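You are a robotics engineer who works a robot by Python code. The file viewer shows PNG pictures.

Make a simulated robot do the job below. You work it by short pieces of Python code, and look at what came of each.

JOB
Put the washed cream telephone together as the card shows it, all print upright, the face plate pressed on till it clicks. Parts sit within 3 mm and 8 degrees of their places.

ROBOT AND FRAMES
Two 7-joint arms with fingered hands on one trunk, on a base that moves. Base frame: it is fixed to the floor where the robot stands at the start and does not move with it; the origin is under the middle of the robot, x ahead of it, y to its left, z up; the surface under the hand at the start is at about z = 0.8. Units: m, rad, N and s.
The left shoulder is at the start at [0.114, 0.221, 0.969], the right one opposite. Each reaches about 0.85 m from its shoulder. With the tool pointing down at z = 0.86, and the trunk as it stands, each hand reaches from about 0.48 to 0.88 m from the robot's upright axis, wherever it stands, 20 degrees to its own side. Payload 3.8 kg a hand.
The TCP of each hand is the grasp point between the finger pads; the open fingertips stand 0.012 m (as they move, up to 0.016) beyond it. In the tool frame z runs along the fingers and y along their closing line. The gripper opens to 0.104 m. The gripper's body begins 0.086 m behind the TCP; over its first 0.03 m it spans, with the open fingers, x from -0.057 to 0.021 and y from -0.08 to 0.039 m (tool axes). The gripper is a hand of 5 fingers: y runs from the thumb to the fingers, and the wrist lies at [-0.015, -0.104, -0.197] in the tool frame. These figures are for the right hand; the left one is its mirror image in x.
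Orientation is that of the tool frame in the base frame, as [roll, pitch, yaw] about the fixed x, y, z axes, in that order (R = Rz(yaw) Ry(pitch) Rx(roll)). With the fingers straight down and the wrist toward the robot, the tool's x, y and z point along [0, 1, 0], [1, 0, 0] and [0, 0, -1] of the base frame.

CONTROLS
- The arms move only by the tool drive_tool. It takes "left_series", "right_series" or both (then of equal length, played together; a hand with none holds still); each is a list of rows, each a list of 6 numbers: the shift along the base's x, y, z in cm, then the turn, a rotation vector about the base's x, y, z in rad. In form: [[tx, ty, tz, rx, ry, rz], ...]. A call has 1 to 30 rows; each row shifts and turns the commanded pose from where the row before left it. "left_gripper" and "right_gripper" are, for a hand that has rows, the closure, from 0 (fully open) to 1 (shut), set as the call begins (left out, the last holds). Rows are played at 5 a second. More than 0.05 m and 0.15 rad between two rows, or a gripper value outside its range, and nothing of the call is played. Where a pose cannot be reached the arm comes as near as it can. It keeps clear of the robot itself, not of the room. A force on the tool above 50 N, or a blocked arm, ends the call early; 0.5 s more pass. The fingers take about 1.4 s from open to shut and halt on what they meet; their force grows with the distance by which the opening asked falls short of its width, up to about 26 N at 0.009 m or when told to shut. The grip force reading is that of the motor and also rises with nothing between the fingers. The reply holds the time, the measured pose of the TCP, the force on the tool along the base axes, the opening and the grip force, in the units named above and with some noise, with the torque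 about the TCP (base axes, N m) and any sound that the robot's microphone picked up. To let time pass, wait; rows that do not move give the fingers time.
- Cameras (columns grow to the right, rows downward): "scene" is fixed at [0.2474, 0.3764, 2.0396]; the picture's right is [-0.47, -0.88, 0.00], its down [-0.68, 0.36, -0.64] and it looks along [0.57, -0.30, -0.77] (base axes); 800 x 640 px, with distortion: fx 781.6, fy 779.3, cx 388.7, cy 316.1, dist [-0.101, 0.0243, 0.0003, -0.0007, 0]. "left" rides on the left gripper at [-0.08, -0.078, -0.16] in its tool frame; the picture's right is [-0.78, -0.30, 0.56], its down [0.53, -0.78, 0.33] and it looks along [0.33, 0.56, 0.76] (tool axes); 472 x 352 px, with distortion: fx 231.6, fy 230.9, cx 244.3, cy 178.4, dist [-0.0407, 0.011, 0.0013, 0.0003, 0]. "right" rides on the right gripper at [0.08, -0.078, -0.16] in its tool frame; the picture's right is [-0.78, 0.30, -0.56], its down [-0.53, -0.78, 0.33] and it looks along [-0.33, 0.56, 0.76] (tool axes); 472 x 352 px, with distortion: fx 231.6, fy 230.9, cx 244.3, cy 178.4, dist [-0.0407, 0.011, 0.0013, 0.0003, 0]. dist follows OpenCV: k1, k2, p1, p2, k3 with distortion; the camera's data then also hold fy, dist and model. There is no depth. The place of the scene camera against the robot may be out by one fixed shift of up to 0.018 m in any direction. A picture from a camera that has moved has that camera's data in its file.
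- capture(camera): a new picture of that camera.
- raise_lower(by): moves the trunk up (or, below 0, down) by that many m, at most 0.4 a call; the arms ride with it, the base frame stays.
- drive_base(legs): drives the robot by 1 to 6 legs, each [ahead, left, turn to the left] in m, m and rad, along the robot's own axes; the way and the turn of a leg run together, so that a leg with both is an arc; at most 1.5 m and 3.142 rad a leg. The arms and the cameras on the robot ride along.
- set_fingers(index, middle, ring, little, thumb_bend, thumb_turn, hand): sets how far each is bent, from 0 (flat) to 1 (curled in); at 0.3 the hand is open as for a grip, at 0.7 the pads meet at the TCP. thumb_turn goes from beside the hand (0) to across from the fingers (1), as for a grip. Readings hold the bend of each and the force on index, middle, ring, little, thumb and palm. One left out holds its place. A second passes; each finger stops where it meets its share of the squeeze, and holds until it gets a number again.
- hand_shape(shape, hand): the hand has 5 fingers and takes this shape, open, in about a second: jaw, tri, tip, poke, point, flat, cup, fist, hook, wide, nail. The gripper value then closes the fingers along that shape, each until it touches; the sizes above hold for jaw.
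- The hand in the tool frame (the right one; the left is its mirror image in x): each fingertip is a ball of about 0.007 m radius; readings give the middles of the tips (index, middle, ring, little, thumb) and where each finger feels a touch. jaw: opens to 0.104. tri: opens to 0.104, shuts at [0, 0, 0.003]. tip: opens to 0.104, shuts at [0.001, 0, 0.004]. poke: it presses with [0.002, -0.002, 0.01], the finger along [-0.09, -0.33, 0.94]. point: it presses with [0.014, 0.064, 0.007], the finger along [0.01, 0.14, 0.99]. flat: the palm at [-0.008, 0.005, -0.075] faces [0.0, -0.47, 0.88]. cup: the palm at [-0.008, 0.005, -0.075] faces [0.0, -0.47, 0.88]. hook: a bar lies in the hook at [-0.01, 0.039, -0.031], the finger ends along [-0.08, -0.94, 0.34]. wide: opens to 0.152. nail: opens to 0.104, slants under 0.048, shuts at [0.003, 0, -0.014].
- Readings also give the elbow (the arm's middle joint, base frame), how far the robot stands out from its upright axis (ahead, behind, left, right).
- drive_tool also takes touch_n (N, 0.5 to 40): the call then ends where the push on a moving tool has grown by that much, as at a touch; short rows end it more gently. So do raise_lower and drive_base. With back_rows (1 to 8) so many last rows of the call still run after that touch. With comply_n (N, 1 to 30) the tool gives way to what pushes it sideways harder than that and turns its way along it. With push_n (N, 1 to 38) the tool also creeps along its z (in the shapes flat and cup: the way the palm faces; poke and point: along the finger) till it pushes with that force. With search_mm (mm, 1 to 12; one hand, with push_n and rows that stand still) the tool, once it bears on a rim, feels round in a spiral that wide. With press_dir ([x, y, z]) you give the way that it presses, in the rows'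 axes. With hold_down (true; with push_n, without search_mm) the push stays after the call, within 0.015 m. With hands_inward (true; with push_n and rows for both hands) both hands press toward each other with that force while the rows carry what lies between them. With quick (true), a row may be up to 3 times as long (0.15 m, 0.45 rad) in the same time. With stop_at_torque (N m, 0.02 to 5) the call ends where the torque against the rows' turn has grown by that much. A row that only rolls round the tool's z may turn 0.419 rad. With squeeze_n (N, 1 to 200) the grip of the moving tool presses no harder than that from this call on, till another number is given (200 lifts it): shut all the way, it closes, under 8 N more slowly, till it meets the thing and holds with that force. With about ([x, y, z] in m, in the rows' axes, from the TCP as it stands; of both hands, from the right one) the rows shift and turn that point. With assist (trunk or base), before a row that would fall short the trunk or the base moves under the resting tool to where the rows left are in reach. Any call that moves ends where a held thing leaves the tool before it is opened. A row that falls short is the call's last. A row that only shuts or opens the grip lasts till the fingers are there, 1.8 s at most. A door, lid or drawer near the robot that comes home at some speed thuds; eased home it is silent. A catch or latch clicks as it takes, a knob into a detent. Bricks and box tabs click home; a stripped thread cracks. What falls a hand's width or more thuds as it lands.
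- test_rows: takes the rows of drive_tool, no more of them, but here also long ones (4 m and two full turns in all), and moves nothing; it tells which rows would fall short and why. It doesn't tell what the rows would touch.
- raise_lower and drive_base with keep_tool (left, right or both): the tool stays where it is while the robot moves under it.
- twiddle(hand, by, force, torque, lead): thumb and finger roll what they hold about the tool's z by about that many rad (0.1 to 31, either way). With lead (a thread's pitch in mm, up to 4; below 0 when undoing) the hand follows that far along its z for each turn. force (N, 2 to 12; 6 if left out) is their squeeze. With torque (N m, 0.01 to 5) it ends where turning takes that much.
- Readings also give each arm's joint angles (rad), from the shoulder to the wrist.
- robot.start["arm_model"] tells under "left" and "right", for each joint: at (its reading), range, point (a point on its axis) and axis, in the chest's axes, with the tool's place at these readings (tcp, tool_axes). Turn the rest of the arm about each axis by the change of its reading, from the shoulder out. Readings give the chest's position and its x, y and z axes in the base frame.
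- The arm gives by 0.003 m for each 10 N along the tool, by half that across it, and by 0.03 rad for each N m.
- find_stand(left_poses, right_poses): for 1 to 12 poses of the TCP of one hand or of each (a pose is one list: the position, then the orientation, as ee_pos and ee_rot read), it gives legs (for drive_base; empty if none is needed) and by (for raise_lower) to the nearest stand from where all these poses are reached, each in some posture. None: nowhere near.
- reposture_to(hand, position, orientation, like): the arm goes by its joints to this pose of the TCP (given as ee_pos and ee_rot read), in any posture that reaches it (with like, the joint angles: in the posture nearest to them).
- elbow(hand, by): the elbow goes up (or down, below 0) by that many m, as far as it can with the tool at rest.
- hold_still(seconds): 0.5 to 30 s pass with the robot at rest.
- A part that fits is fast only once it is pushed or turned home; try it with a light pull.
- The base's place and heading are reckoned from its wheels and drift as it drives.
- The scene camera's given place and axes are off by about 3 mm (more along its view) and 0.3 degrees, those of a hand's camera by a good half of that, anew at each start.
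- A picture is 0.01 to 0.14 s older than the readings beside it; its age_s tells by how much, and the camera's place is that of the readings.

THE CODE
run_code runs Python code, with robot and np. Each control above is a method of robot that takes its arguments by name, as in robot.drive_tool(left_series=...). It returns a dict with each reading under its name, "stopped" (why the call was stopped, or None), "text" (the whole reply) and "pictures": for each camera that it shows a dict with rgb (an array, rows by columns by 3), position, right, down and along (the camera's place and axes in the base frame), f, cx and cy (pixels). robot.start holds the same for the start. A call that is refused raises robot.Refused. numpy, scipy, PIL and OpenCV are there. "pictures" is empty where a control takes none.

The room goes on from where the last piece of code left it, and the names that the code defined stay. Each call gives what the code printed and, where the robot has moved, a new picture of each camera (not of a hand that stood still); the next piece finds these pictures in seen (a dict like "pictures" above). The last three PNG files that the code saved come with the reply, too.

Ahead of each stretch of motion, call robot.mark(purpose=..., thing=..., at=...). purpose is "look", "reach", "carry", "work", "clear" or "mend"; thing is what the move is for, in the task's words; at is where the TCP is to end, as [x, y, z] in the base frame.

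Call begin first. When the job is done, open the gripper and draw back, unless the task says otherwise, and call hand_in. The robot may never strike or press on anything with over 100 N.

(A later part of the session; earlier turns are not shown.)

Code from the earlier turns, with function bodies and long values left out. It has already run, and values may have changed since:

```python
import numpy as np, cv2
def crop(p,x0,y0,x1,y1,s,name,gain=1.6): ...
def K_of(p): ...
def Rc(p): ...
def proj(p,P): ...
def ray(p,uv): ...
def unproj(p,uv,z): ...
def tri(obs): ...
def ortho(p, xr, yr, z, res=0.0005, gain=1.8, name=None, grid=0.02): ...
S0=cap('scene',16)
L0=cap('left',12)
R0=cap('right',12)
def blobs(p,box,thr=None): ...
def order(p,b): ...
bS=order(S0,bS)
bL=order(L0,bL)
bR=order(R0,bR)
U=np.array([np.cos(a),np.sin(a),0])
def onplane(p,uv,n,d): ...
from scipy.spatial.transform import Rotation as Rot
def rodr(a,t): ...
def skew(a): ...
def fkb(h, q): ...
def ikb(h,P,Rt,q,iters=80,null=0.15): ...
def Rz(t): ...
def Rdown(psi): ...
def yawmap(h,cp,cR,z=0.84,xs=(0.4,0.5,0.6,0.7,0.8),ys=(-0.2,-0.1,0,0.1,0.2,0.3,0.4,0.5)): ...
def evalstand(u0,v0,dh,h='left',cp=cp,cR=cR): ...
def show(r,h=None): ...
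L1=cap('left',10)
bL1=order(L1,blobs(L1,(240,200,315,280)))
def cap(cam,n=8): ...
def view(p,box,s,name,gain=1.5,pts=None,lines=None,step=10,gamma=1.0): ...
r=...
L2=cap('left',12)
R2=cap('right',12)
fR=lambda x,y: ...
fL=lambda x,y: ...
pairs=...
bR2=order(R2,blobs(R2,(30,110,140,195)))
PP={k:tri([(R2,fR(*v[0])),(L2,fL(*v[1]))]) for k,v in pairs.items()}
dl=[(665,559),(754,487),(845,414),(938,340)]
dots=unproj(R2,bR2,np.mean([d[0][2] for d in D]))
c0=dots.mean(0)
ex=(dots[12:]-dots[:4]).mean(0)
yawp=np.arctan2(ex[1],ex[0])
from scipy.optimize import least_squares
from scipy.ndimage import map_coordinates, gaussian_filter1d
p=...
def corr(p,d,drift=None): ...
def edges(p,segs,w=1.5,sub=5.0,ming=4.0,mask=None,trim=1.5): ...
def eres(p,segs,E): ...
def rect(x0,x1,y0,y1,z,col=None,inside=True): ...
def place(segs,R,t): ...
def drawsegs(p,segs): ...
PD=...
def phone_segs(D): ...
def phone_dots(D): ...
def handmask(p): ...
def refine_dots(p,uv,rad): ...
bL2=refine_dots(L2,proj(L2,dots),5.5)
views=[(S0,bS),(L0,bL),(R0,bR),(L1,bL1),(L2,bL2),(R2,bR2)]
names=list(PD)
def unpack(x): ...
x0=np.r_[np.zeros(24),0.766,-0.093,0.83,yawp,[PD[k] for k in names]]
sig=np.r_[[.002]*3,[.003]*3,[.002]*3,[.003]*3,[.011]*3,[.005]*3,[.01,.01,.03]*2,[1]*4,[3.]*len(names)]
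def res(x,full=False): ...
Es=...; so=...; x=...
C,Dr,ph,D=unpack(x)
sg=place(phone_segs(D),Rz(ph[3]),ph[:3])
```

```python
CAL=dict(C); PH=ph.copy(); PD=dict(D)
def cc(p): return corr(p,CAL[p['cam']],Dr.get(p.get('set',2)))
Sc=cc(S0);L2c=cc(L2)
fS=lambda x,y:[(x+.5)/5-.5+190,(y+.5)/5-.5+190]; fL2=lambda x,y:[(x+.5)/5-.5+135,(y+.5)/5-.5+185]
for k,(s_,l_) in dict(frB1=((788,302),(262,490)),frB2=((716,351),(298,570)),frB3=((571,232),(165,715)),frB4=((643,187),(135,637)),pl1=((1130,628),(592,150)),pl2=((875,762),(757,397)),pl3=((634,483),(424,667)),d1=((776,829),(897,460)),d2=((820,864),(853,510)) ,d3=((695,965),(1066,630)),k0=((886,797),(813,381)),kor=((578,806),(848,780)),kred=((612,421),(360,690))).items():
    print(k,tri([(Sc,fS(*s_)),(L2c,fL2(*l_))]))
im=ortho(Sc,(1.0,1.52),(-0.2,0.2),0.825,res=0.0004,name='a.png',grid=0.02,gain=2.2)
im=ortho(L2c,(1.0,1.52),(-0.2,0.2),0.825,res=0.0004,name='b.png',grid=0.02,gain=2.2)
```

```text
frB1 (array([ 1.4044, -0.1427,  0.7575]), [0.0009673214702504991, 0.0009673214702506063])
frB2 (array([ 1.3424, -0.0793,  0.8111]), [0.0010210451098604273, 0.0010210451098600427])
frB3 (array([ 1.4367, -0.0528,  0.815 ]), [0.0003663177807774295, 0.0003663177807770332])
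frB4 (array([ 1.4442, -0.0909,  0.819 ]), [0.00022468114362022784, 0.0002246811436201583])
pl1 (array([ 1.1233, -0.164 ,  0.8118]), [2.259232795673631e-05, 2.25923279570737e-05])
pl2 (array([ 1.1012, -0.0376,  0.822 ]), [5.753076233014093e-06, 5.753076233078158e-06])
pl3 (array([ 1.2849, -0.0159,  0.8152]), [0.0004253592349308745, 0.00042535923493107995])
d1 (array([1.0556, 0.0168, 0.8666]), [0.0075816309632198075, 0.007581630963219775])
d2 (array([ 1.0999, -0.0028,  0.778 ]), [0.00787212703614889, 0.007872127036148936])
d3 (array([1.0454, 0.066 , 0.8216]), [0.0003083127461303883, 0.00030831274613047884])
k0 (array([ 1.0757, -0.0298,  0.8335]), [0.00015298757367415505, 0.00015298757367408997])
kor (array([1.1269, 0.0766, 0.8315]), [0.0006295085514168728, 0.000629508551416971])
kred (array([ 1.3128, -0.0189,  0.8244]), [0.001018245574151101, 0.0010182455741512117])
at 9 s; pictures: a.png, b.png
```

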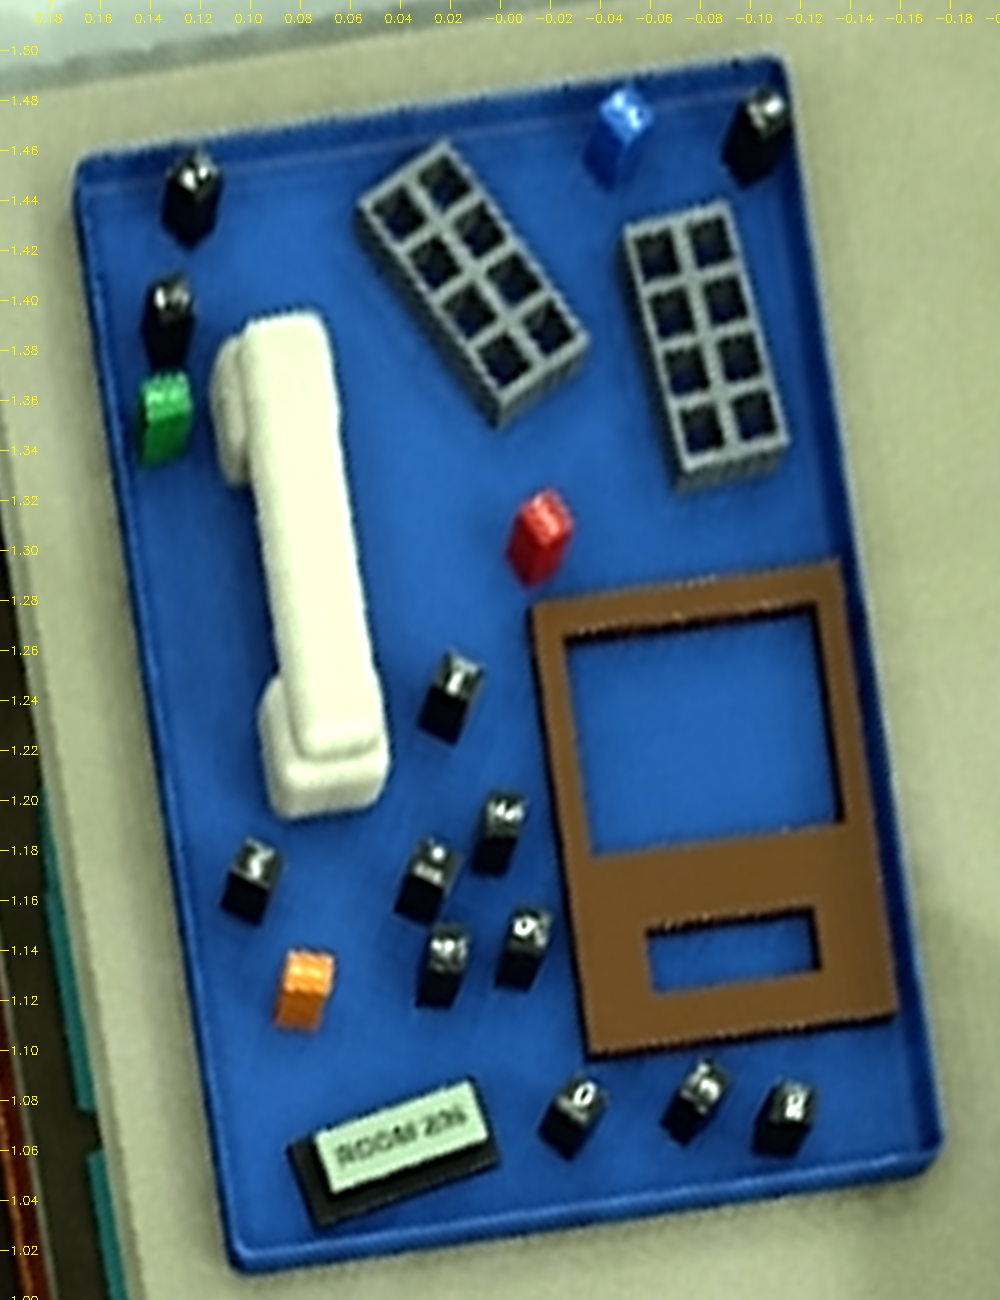

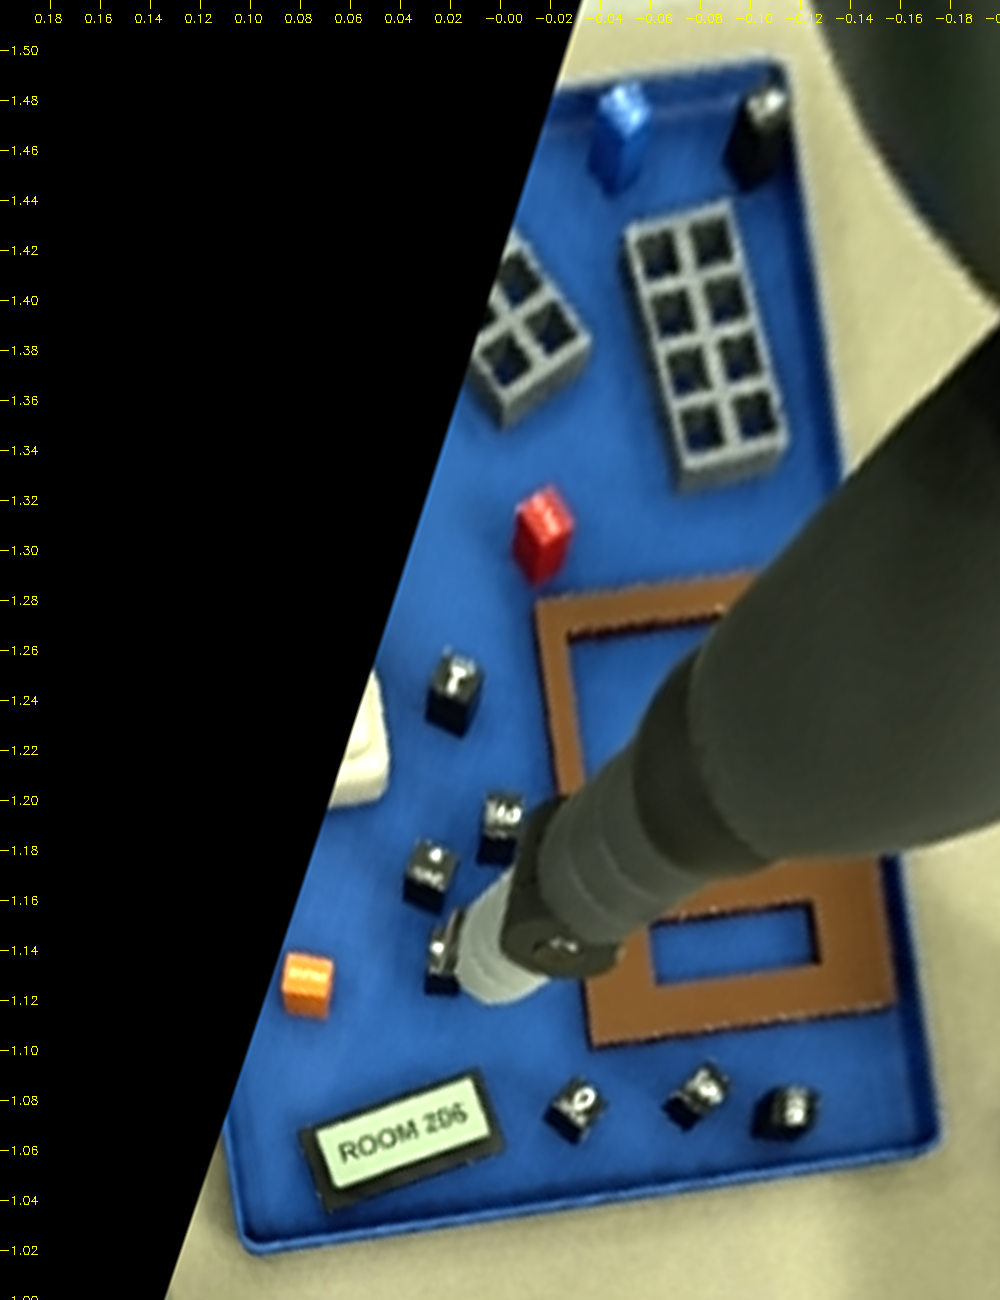

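```python
ST={'r':r}
def pose(h='left'):
    r=ST['r']; return np.array(r[h+'_ee_pos']),Rot.from_euler('xyz',r[h+'_ee_rot']).as_matrix()
def heading(R): return np.arctan2(R[1,1],R[0,1])
def Rh(deg,tilt=0.,roll=0.):
    # tool down, y at heading deg; tilt>0 raises the finger side (thumb lower)
    return Rdown(np.radians(deg))@rodr([1,0,0],-np.radians(tilt))@rodr([0,1,0],np.radians(roll))
def mkrows(wps,h='left',v=0.04,w=0.13,start=None,blend=0.02,ease=True):
    """wps: list of (pos,R or None); blended, eased path -> rows"""
    P0,R0_=pose(h) if start is None else start
    Ps=[P0];Rs=[R0_]
    for P,R in wps: Ps.append(np.array(P,float));Rs.append(Rs[-1] if R is None else R)
    pts=[];rot=[];seglen=[]
    for i in range(len(Ps)-1):
        rv=Rot.from_matrix(Rs[i+1]@Rs[i].T).as_rotvec()
        seglen.append(max(np.linalg.norm(Ps[i+1]-Ps[i])/v,np.linalg.norm(rv)/w,1e-3))
    cum=np.r_[0,np.cumsum(seglen)];T=cum[-1]
    def at(s):
        i=min(np.searchsorted(cum,s,side='right')-1,len(seglen)-1);f=(s-cum[i])/seglen[i]
        rv=Rot.from_matrix(Rs[i+1]@Rs[i].T).as_rotvec()
        return Ps[i]+f*(Ps[i+1]-Ps[i]),Rot.from_rotvec(f*rv).as_matrix()@Rs[i]
    if ease and T>1.2:
        n=int(np.ceil(T+1.2)); wt=np.ones(n); wt[0]=0.45; wt[-1]=0.35
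        if n>5: wt[-2]=0.75; n2=int(np.ceil(T+1.45)); wt=np.r_[wt[:1],np.ones(n2-3),wt[-2:]]
    else: wt=np.ones(max(1,int(np.ceil(T))))
    ss=np.r_[0,np.cumsum(wt)]/wt.sum()*T
    Q=[at(s) for s in ss];rows=[]
    for (Pa,Ra),(Pb,Rb) in zip(Q[:-1],Q[1:]):
        rows.append([float(u) for u in np.r_[(Pb-Pa)*100,Rot.from_matrix(Rb@Ra.T).as_rotvec()]])
    return rows
def brief(r,h='left'):
    P,R=np.array(r[h+'_ee_pos']),Rot.from_euler('xyz',r[h+'_ee_rot']).as_matrix()
    ex={k:r[k] for k in r if k not in robot.start and k not in('pictures',)}
    print('t %.1f'%r['time'],'stop',r['stopped'],'P',P,'hd %.1f'%np.degrees(heading(R)),'zaxis',R[:2,2].round(3),'F',r[h+'_wrist_force'],'w',r[h+'_gripper_width'],'ff',r[h+'_finger forces'],'elb',r[h+'_elbow'],'q',r[h+'_joint angles'],ex if ex else '')
def drive(rows,h='left',grip=None,quiet=False,**kw):
    a={h+'_series':rows}
    if grip is not None: a[h+'_gripper']=float(grip)
    r=robot.drive_tool(**a,**kw); ST['r']=r
    if not quiet: brief(r,h)
    return r
def go(wps,h='left',grip=None,v=0.04,w=0.13,**kw): return drive(mkrows(wps,h,v,w),h,grip,**kw)
def test(wps,h='left',v=0.04,w=0.13):
    t=robot.test_rows(**{h+'_series':mkrows(wps,h,v,w)}); print(t['text']); return t
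_P,_R=pose(); CAMT={'left':(_R.T@(L2['position']-_P),Rc(L2)@_R)}
_P,_R=pose('right'); CAMT['right']=(_R.T@(R2['position']-_P),Rc(R2)@_R)
def camat(P,R,h='left'):
    q=dict(L2 if h=='left' else R2);q['position']=np.array(P)+R@CAMT[h][0];q['right'],q['down'],q['along']=CAMT[h][1]@R.T;return q
KP=dict(a=(1.074,-0.115),b=(1.083,-0.080),c=(1.077,-0.031),d=(1.143,-0.01),e=(1.136,0.021),f=(1.189,0.0),g=(1.169,0.027),h=(1.170,0.098),orange=(1.127,0.077),i=(1.243,0.017),red=(1.308,-0.017),green=(1.358,0.133),j=(1.396,0.133),k=(1.445,0.122),blue=(1.469,-0.049),l=(1.469,-0.105))
def cover(P,hd):
    q=camat(P,Rh(hd));m=handmask(L2);o={}
    for k,v in KP.items():
        c=np.array([*v,0.832]);uv=proj(q,[c,c+[.01,0,0],c+[0,.01,0]]);u=uv[0]
        if 12<u[0]<460 and 12<u[1]<340 and not m[int(u[1]),int(u[0])]: o[k]=round(float(np.linalg.svd(uv[1:]-u)[1][1]/10),2)
    print(P,hd,o)
for P in [(1.19,0.0,0.89),(1.21,0.0,0.89),(1.18,-0.03,0.89),(1.22,0.02,0.89),(1.33,-0.03,0.89),(1.39,-0.083,0.87)]: cover(P,-82)
cover((1.405,0.01,0.87),-55)
test([((1.21,0.0,0.89),Rh(-82)),((1.39,-0.083,0.87),Rh(-77)),((1.39,-0.083,0.83),None)])
```

```text
(1.19, 0.0, 0.89) -82 {'a': 0.73, 'b': 0.83, 'c': 1.03, 'd': 1.02, 'e': 1.12, 'f': 0.88, 'g': 1.02, 'orange': 1.29}
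(1.21, 0.0, 0.89) -82 {'a': 0.75, 'b': 0.85, 'c': 1.05, 'd': 1.05, 'e': 1.17, 'f': 0.95, 'g': 1.09, 'h': 1.26, 'orange': 1.37}
(1.18, -0.03, 0.89) -82 {'a': 0.81, 'b': 0.93, 'c': 1.14, 'd': 1.06, 'e': 1.16, 'f': 0.92, 'g': 1.05}
(1.22, 0.02, 0.89) -82 {'a': 0.7, 'b': 0.8, 'c': 0.98, 'd': 0.98, 'e': 1.12, 'f': 0.92, 'g': 1.08, 'h': 1.25, 'orange': 1.33, 'i': 0.8}
(1.33, -0.03, 0.89) -82 {'f': 1.34, 'i': 1.28, 'red': 0.99}
(1.39, -0.083, 0.87) -82 {'red': 1.46}
(1.405, 0.01, 0.87) -55 {'red': 1.32, 'k': 0.79, 'l': 0.53}
every row is in reach
left fingertips at the last pose, as now bent (base frame): [[1.398, -0.14, 0.826], [1.415, -0.137, 0.825], [1.431, -0.135, 0.829], [1.445, -0.128, 0.848], [1.377, -0.025, 0.827]]
at 9 s; pictures: scene
```

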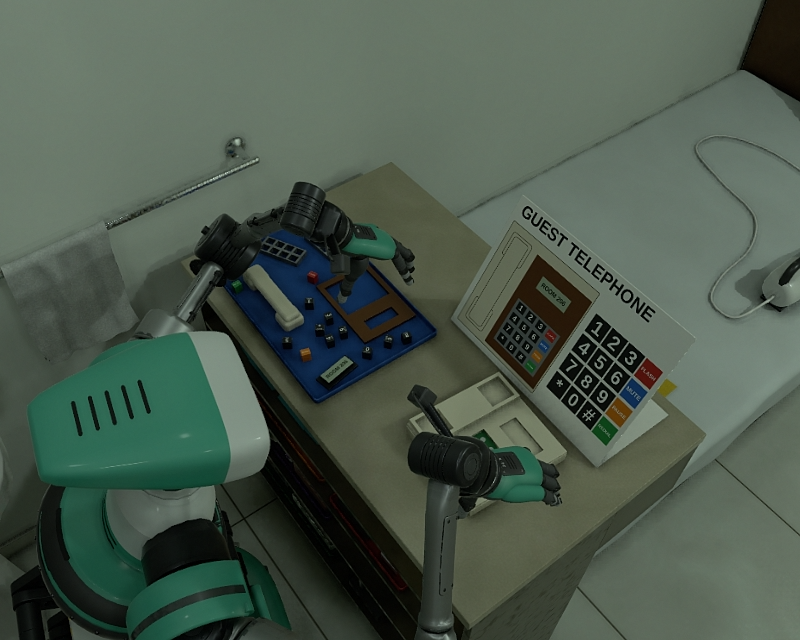

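```python
robot.mark(purpose='reach',thing='first key frame',at=[1.388,-0.083,0.825])
r=robot.hand_shape(shape='tri',hand='left'); ST['r']=r; print(r['left_fingertips'],r['left_bend'])
r=go([((1.21,0.0,0.885),Rh(-82))],grip=0.42); print(r['left_fingertips'],r['left_bend'],r['chest position'])
L3=cap('left',16); L3['set']=2
view(L3,(0,0,472,352),3,'a.png',1.8,step=20)
ortho(cc(L3),(1.02,1.28),(-0.15,0.13),0.832,res=0.0002,name='b.png',gain=2.0)
```

```text
[[-0.0072, 0.0578, 0.0031], [0.0089, 0.059, 0.0041], [0.0257, -0.0076, -0.0516], [0.0367, -0.0088, -0.0552], [0.0004, -0.0586, 0.0015]] [0.31, 0.3, 0.93, 0.93, 0.3, 0.97]
t 12.6 stop None P [ 1.2085 -0.0014  0.8832] hd -82.0 zaxis [-0.002 -0.001] F [0.2, 0.0, -0.6] w 0.0607 ff [0.1, 0.0, 0.1, 0.1, 0.0, 0.0] elb [1.3815, 0.3676, 0.983] q [1.861, 1.693, -1.119, 2.236, 1.358, -1.388, 0.777] {"left joints allow a turn about the tool's z of": [2.269, -0.873]}
[[-0.0088, 0.0373, 0.0046], [0.0091, 0.0372, 0.0043], [0.0251, -0.0065, -0.0554], [0.0364, -0.0081, -0.0617], [0.0002, -0.0384, 0.0032]] [0.47, 0.47, 0.95, 0.96, 0.47, 0.99] [0.8688, 0.4409, 0.9846]
at 13 s; pictures: scene, left, a.png, b.png
```

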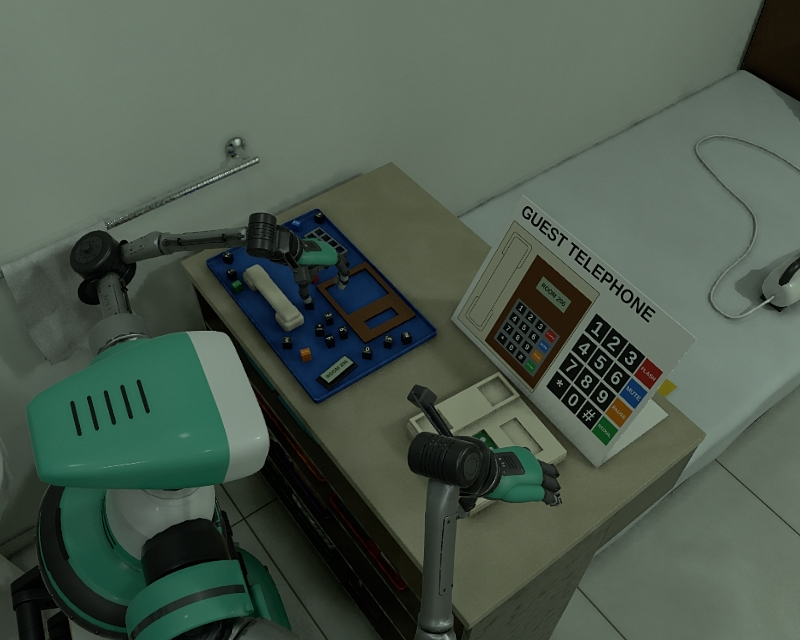

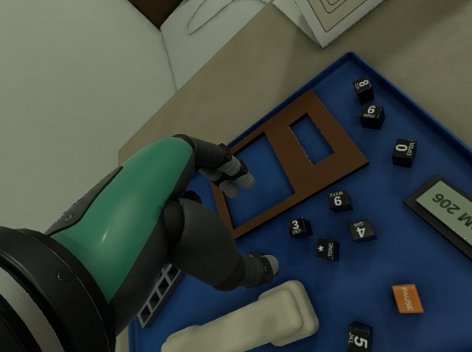

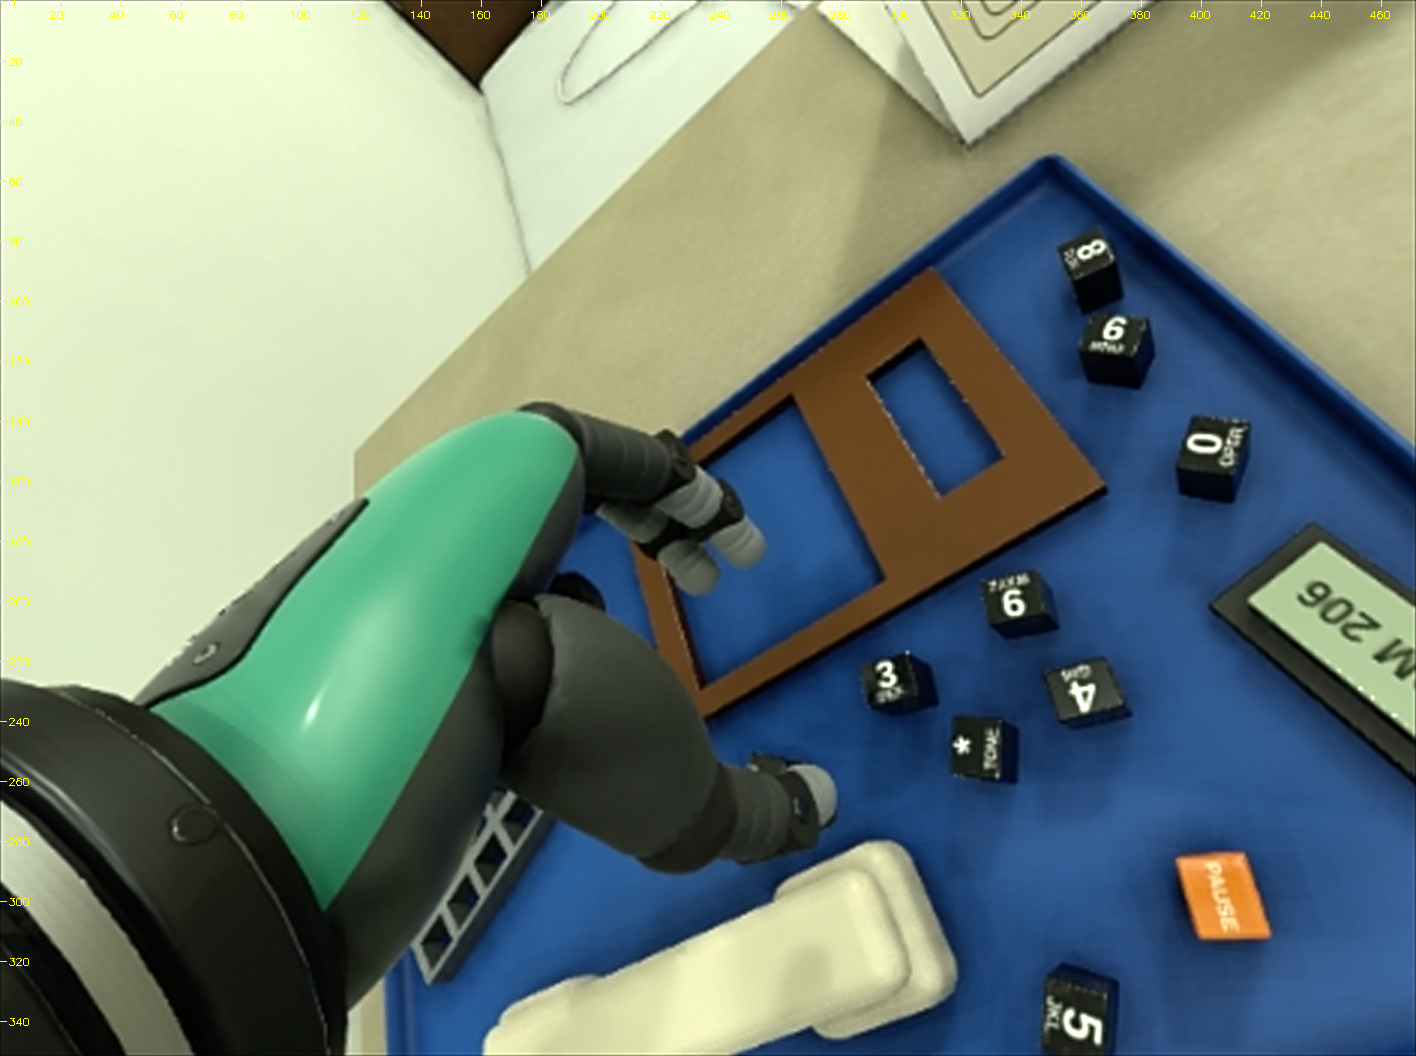

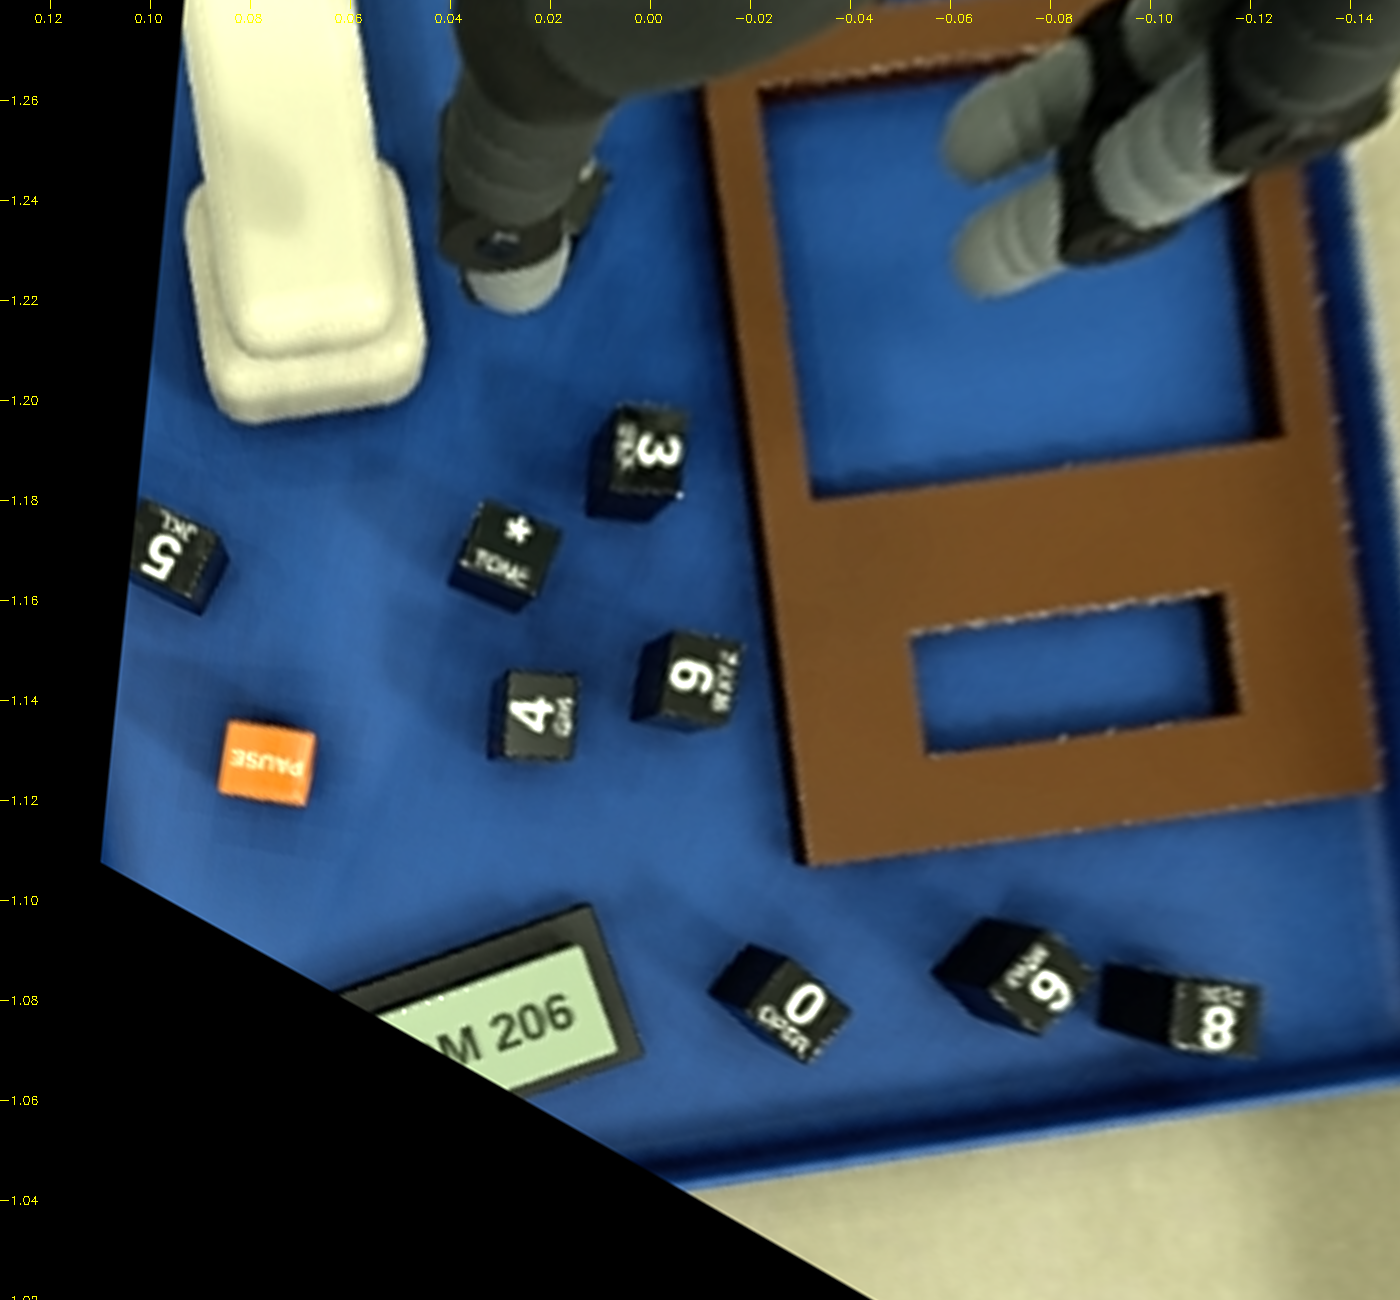

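```python
r=go([((1.388,-0.081,0.858),Rh(-77))],grip=0.48); print(r['left_fingertips'],r['chest position'], np.array(r['left_elbow'])@U)
L4=cap('left',16); L4['set']=2
view(L4,(0,0,472,352),3,'a.png',1.8,step=20)
ortho(cc(L4),(1.22,1.50),(-0.15,0.13),0.822,res=0.0002,name='b.png',gain=2.0)
```

```text
t 14.5 stop None P [ 1.3902 -0.0807  0.8571] hd -77.0 zaxis [0.002 0.001] F [-0.2, -0.2, 0.1] w 0.0534 ff [0.1, 0.0, 0.0, 0.0, 0.0, 0.0] elb [1.3742, 0.3435, 0.9787] q [1.74, 1.611, -1.131, 1.606, 1.388, -1.189, 0.325] {"left joints allow a turn about the tool's z of": [1.571, -2.443]}
[[-0.0091, 0.0336, 0.0044], [0.0093, 0.0348, 0.0039], [0.0253, -0.0067, -0.0543], [0.0372, -0.008, -0.0618], [-0.0006, -0.0345, 0.0032]] [0.8688, 0.4409, 0.9846] 1.4098781321549674
at 14 s; pictures: scene, left, a.png, b.png
```

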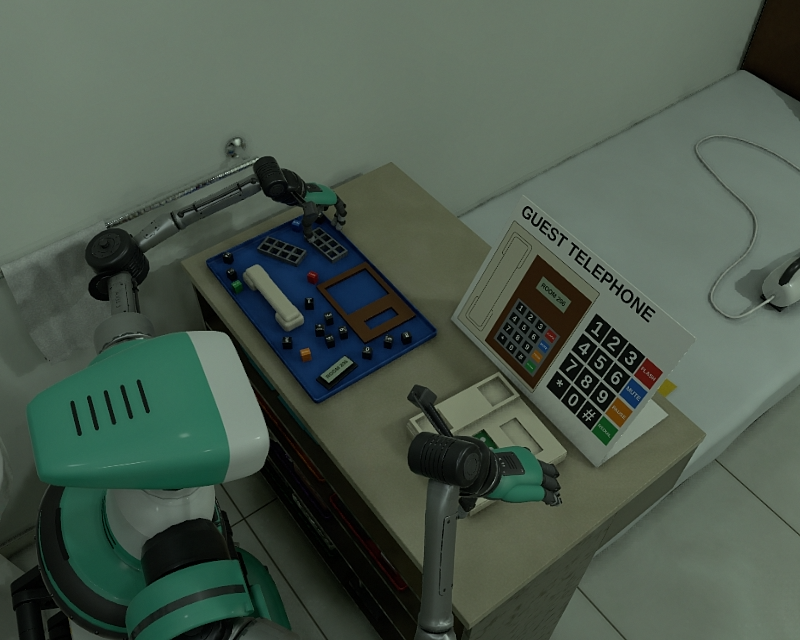

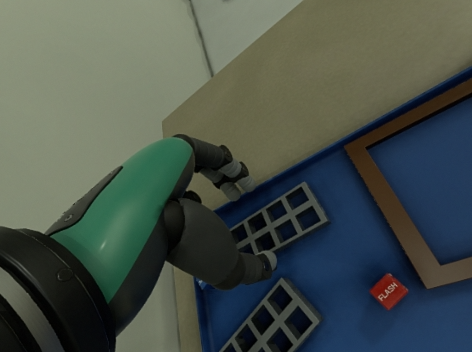

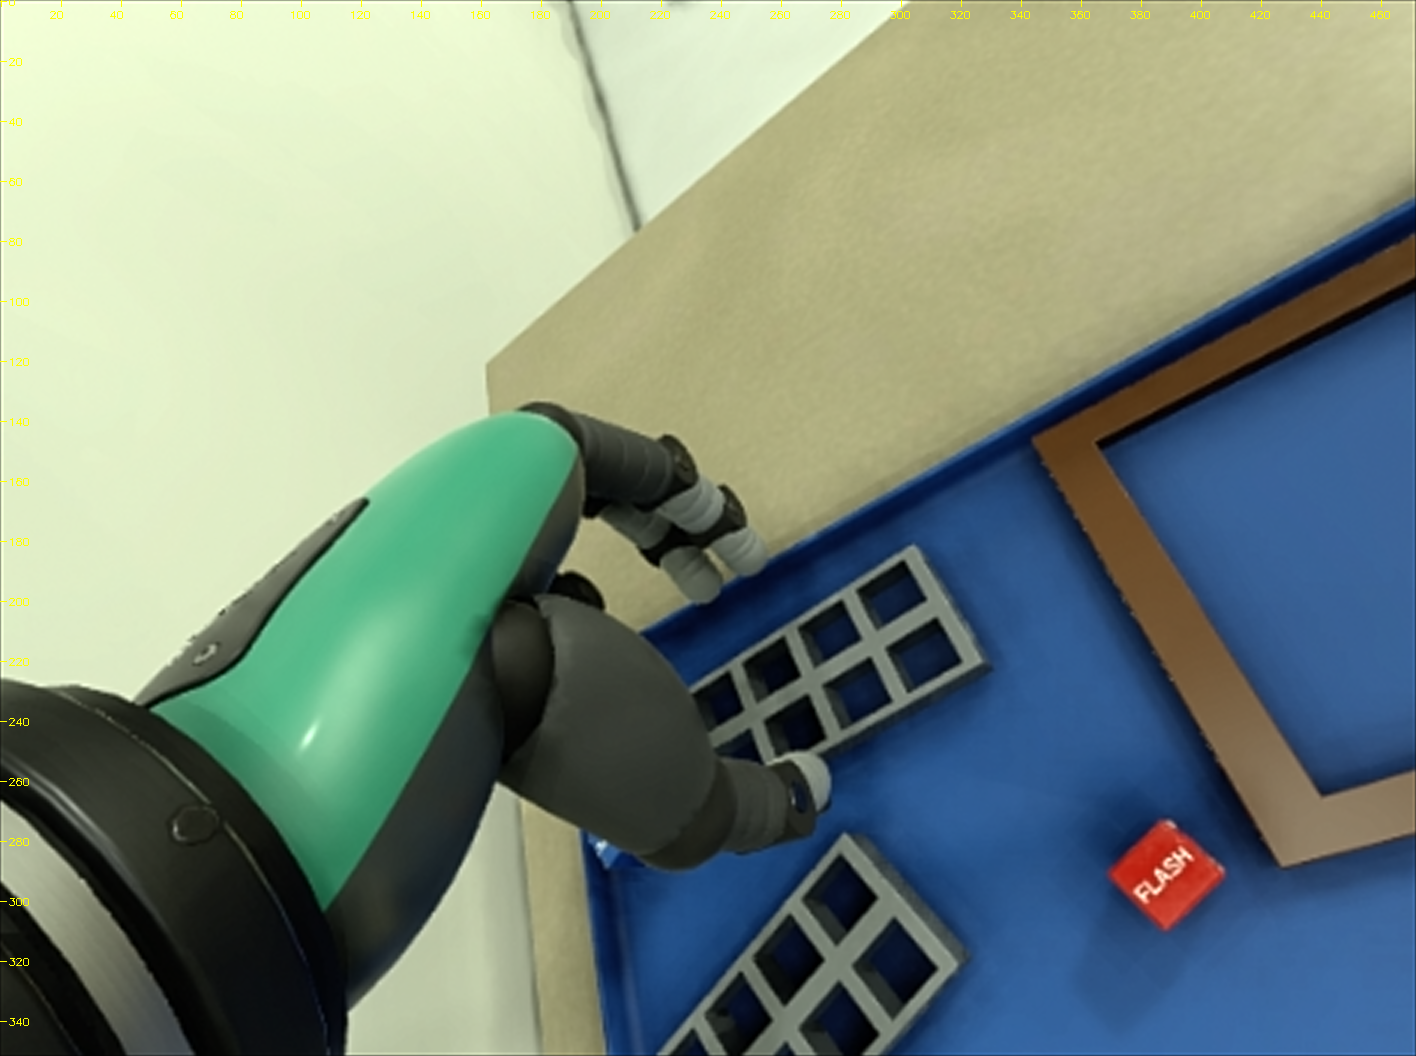

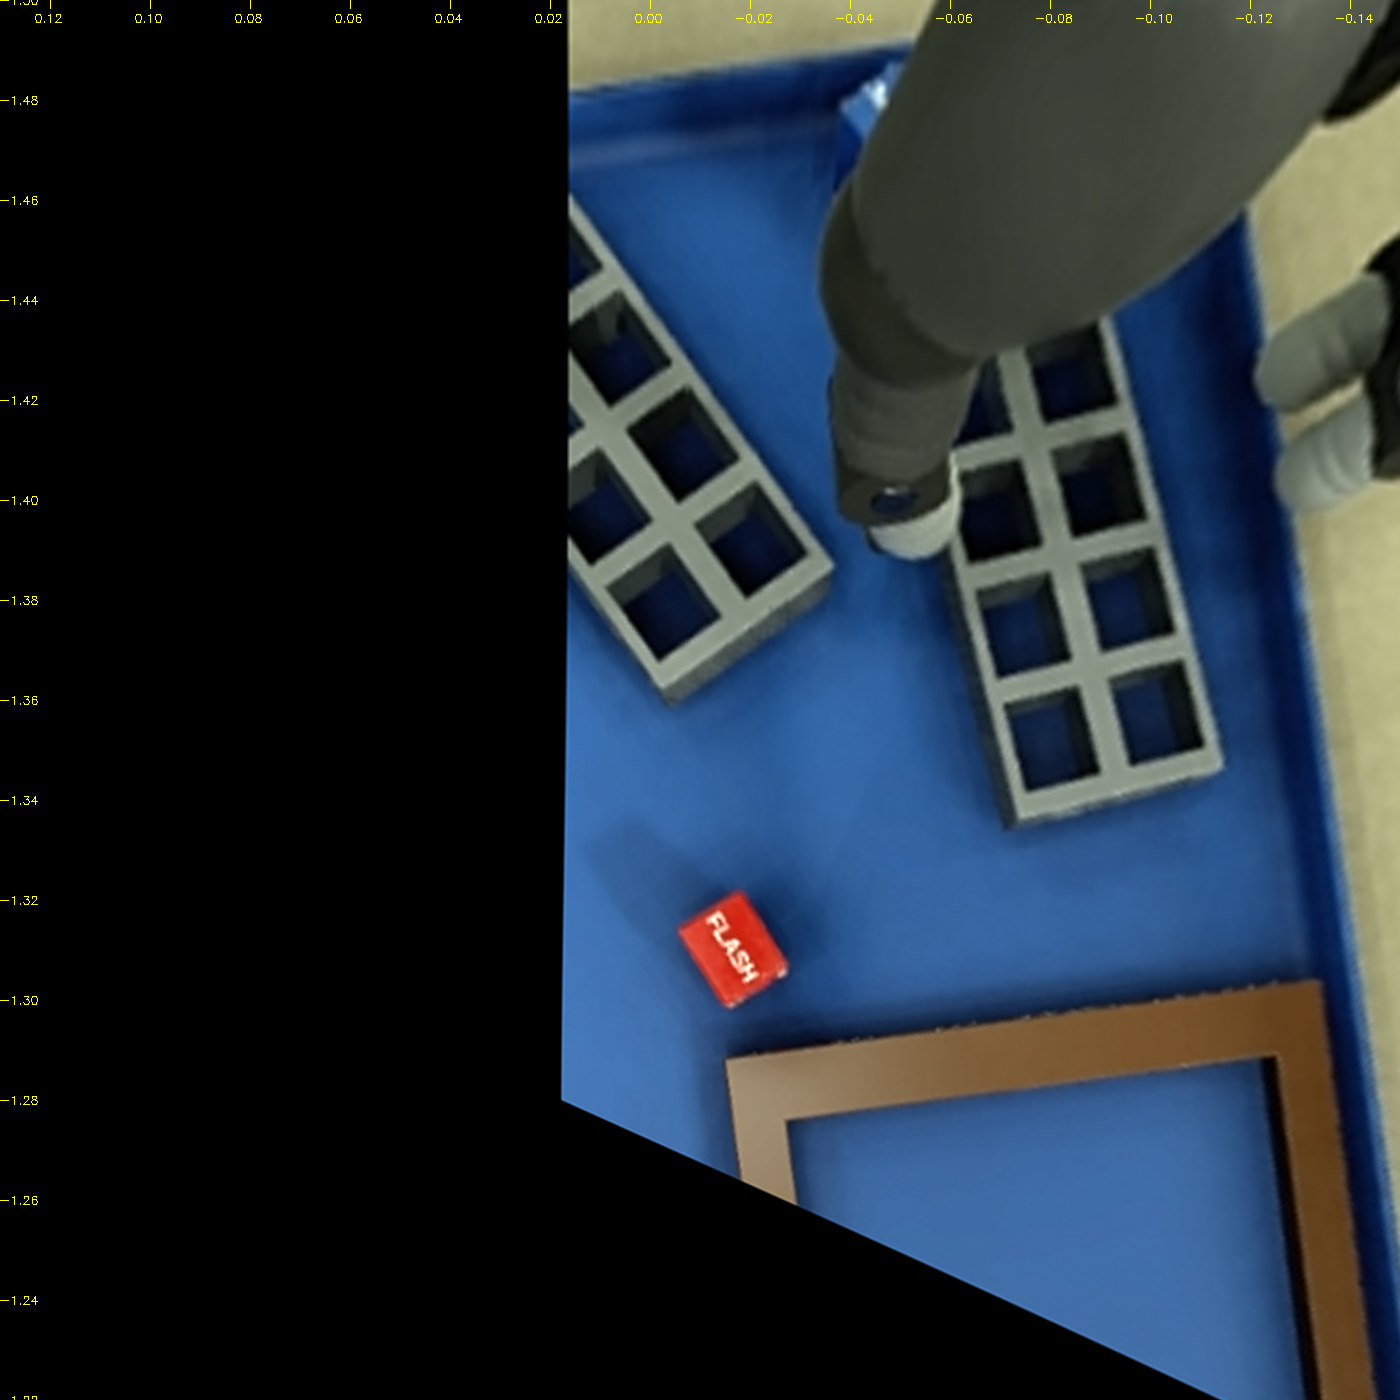

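```python
def tipmask(p,tips=None,extra=2):
    m=np.zeros((352,472),np.uint8)
    cv2.fillPoly(m,[np.array([(0,220),(45,225),(108,158),(150,133),(182,130),(198,150),(206,200),(192,250),(168,270),(152,312),(122,352),(0,352)],np.int32)],1)
    tips=np.array(p['tips'] if tips is None else tips);q=camat(np.zeros(3),np.eye(3));q=corr(q,CAL['left'])
    def circ(P,rad):
        c=proj(q,P);rr=rad*231/np.linalg.norm(P-q['position'])+extra;an=np.linspace(0,6.3,16);return c+rr*np.c_[np.cos(an),np.sin(an)]
    def hull(pts): cv2.fillPoly(m,[cv2.convexHull(np.round(np.vstack(pts)).astype(np.int32))],1)
    for i in range(4):
        if tips[i][2]>-0.03: hull([[(175,131),(195,135),(230,143),(195,180)],circ(tips[i],0.0075),circ(tips[i]+[0,0.012,-0.02],0.01)])
    hull([circ(tips[4],0.0075),circ(tips[4]+[0,-0.012,-0.018],0.0105)])
    hull([[(165,200),(200,196),(222,213),(165,262),(215,293),(238,290)],circ(tips[4]+[0,-0.012,-0.018],0.0105)])
    return m
L3['tips']=[[-0.0088, 0.0373, 0.0046], [0.0091, 0.0372, 0.0043], [0.0251, -0.0065, -0.0554], [0.0364, -0.0081, -0.0617], [0.0002, -0.0384, 0.0032]];L4['tips']=r['left_fingertips']
for p in (L0,R0,L1,L2,R2): p['mask']=handmask(p)
for p in (L3,L4): p['mask']=tipmask(p)
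S0['mask']=None
def boxsegs(hx,hy,z0,z1,cam,col=None,topcol=None,crease=True,o=(0,0)):
    """edges of a box seen from cam (object frame). col: colour direction object-vs-ground"""
    cx,cy=o;c=np.array([(cx-hx,cy-hy),(cx+hx,cy-hy),(cx+hx,cy+hy),(cx-hx,cy+hy)]);N=np.array([(0,-1),(1,0),(0,1),(-1,0)])
    f=[(cam[:2]-c[i])@N[i]>0 for i in range(4)];s=[]
    for i in range(4):
        A,B=c[i],c[(i+1)%4];inn=np.r_[-N[i]*0.001,0]
        if f[i]:
            wide=(cam[:2]-c[i])@N[i]/(cam[2]-z1)*(z1-z0)/np.linalg.norm(cam)*250
            if wide>1.5:
                if crease and topcol is not None: s.append((np.r_[A,z1],np.r_[B,z1],(inn,topcol)))
                if col is not None: s.append((np.r_[A,z0],np.r_[B,z0],(np.array([0,0,0.001]),col)))
        else: s.append((np.r_[A,z1],np.r_[B,z1],None if col is None else (inn,col if not crease or topcol is None else col)))
        if f[i]!=f[(i+1)%4] and col is not None:
            s.append((np.r_[B,z0],np.r_[B,z1],(np.r_[(A-B) if f[i] else (c[(i+2)%4]-B),0]*0.02,col)))
    return s
def frame_segs(G,cam):
    h=G['fh'];s=rect(-G['fa'],G['fa'],-G['fb'],G['fb'],h,(1,0.6,0))
    for i in range(4):
        for j in range(2):
            x=(i-1.5)*0.024;y=(j-.5)*0.022;s+=rect(x-G['hx'],x+G['hx'],y-G['hy'],y+G['hy'],h,(-1,-1,-1))
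    s+=[e for e in boxsegs(G['fa'],G['fb'],0,h,cam,(0.3,0,-1)) if e[0][2]==0 and e[1][2]==0]
    return s
def plate_segs(G,cam):
    h=G['ph'];br=(1,0.3,-1);s=[]
    s+=rect(-G['pa'],G['pa'],G['p0'],G['p1'],h,(1,0.3,0))
    s+=rect(-G['wa'],G['wa'],-G['wb'],G['wb'],h,(1,0.3,0),False)+rect(-G['va'],G['va'],G['vy']-G['vb'],G['vy']+G['vb'],h,(1,0.3,0),False)
    return s
def disp_segs(G,cam):
    s=rect(-G['ga'],G['ga'],-G['gb'],G['gb'],G['gh'],(1,1,1))
    s+=boxsegs(G['da'],G['db'],0,G['dh'],cam,(0,-0.4,-1),None)
    return s
KCOL=dict(orange=(1,0.2,-0.8),red=(1,-0.3,-0.8),green=(0,0.6,-1),blue=(0.2,0.5,1))
def key_segs(G,cam,col=(0,-0.4,-1)): return boxsegs(G['ka'],G['kb'],0,G['kh'],cam,col,None)
G0=dict(fa=.0495,fb=.0215,fh=.012,hx=.0092,hy=.0082,pa=.062,p0=-.06,p1=.126,ph=.004,wa=.050,wb=.045,va=.033,vb=.013,vy=.09,ga=.032,gb=.012,gh=.012,da=.039,db=.017,dh=.005,ka=.0085,kb=.0075,kh=.022,zf=.8095)
# poses: x,y,heading of the part's "up" (+Y)
OB={'frB':['frame',1.388,-0.0815,-77.],'frA':['frame',1.410,0.010,-55.5],'plate':['plate',1.233,-0.080,187.5],'disp':['disp',1.067,0.039,20.],
    '8':['key',1.0755,-0.1135,173.],'6':['key',1.082,-0.078,-120.],'0':['key',1.077,-0.029,-38.],'9':['key',1.1435,-0.009,82.],'4':['key',1.137,0.022,88.],'3':['key',1.19,0.0,-93.],'*':['key',1.170,0.0275,-22.],'5':['key',1.170,0.097,155.],'orange':['key',1.1275,0.077,173.],'red':['key',1.310,-0.0165,-57.]}
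def osegs(name,kind,G,R,t,campos):
    cam=R.T@(campos-t)
    s={'frame':frame_segs,'plate':plate_segs,'disp':disp_segs}[kind](G,cam) if kind!='key' else key_segs(G,cam,KCOL.get(name,(0,-0.4,-1)))
    return place(s,R,t)
def Rup(deg): return Rz(np.radians(deg-90))
def allsegs(p,G,OB): return sum([osegs(k,o[0],G,Rup(o[3]),np.array([o[1],o[2],G['zf']]),p['position']) for k,o in OB.items()],[])
def showmask(p):
    q=dict(p);q['rgb']=p['rgb']+p['mask'][...,None]*np.array([25.,0,0]);return q
view(showmask(L3),(120,40,472,352),4,'a.png',1.8,step=20,lines=drawsegs(cc(L3),allsegs(cc(L3),G0,OB)))
view(showmask(L4),(160,70,472,352),4,'b.png',1.8,step=20,lines=drawsegs(cc(L4),allsegs(cc(L4),G0,OB)))
```

```text
code12:26: RuntimeWarning: invalid value encountered in cast
  cv2.polylines(im,[np.round(T(l)*16).astype(np.int32)],False,(255,0,255),1,cv2.LINE_AA,4)
at 14 s; pictures: a.png, b.png
```

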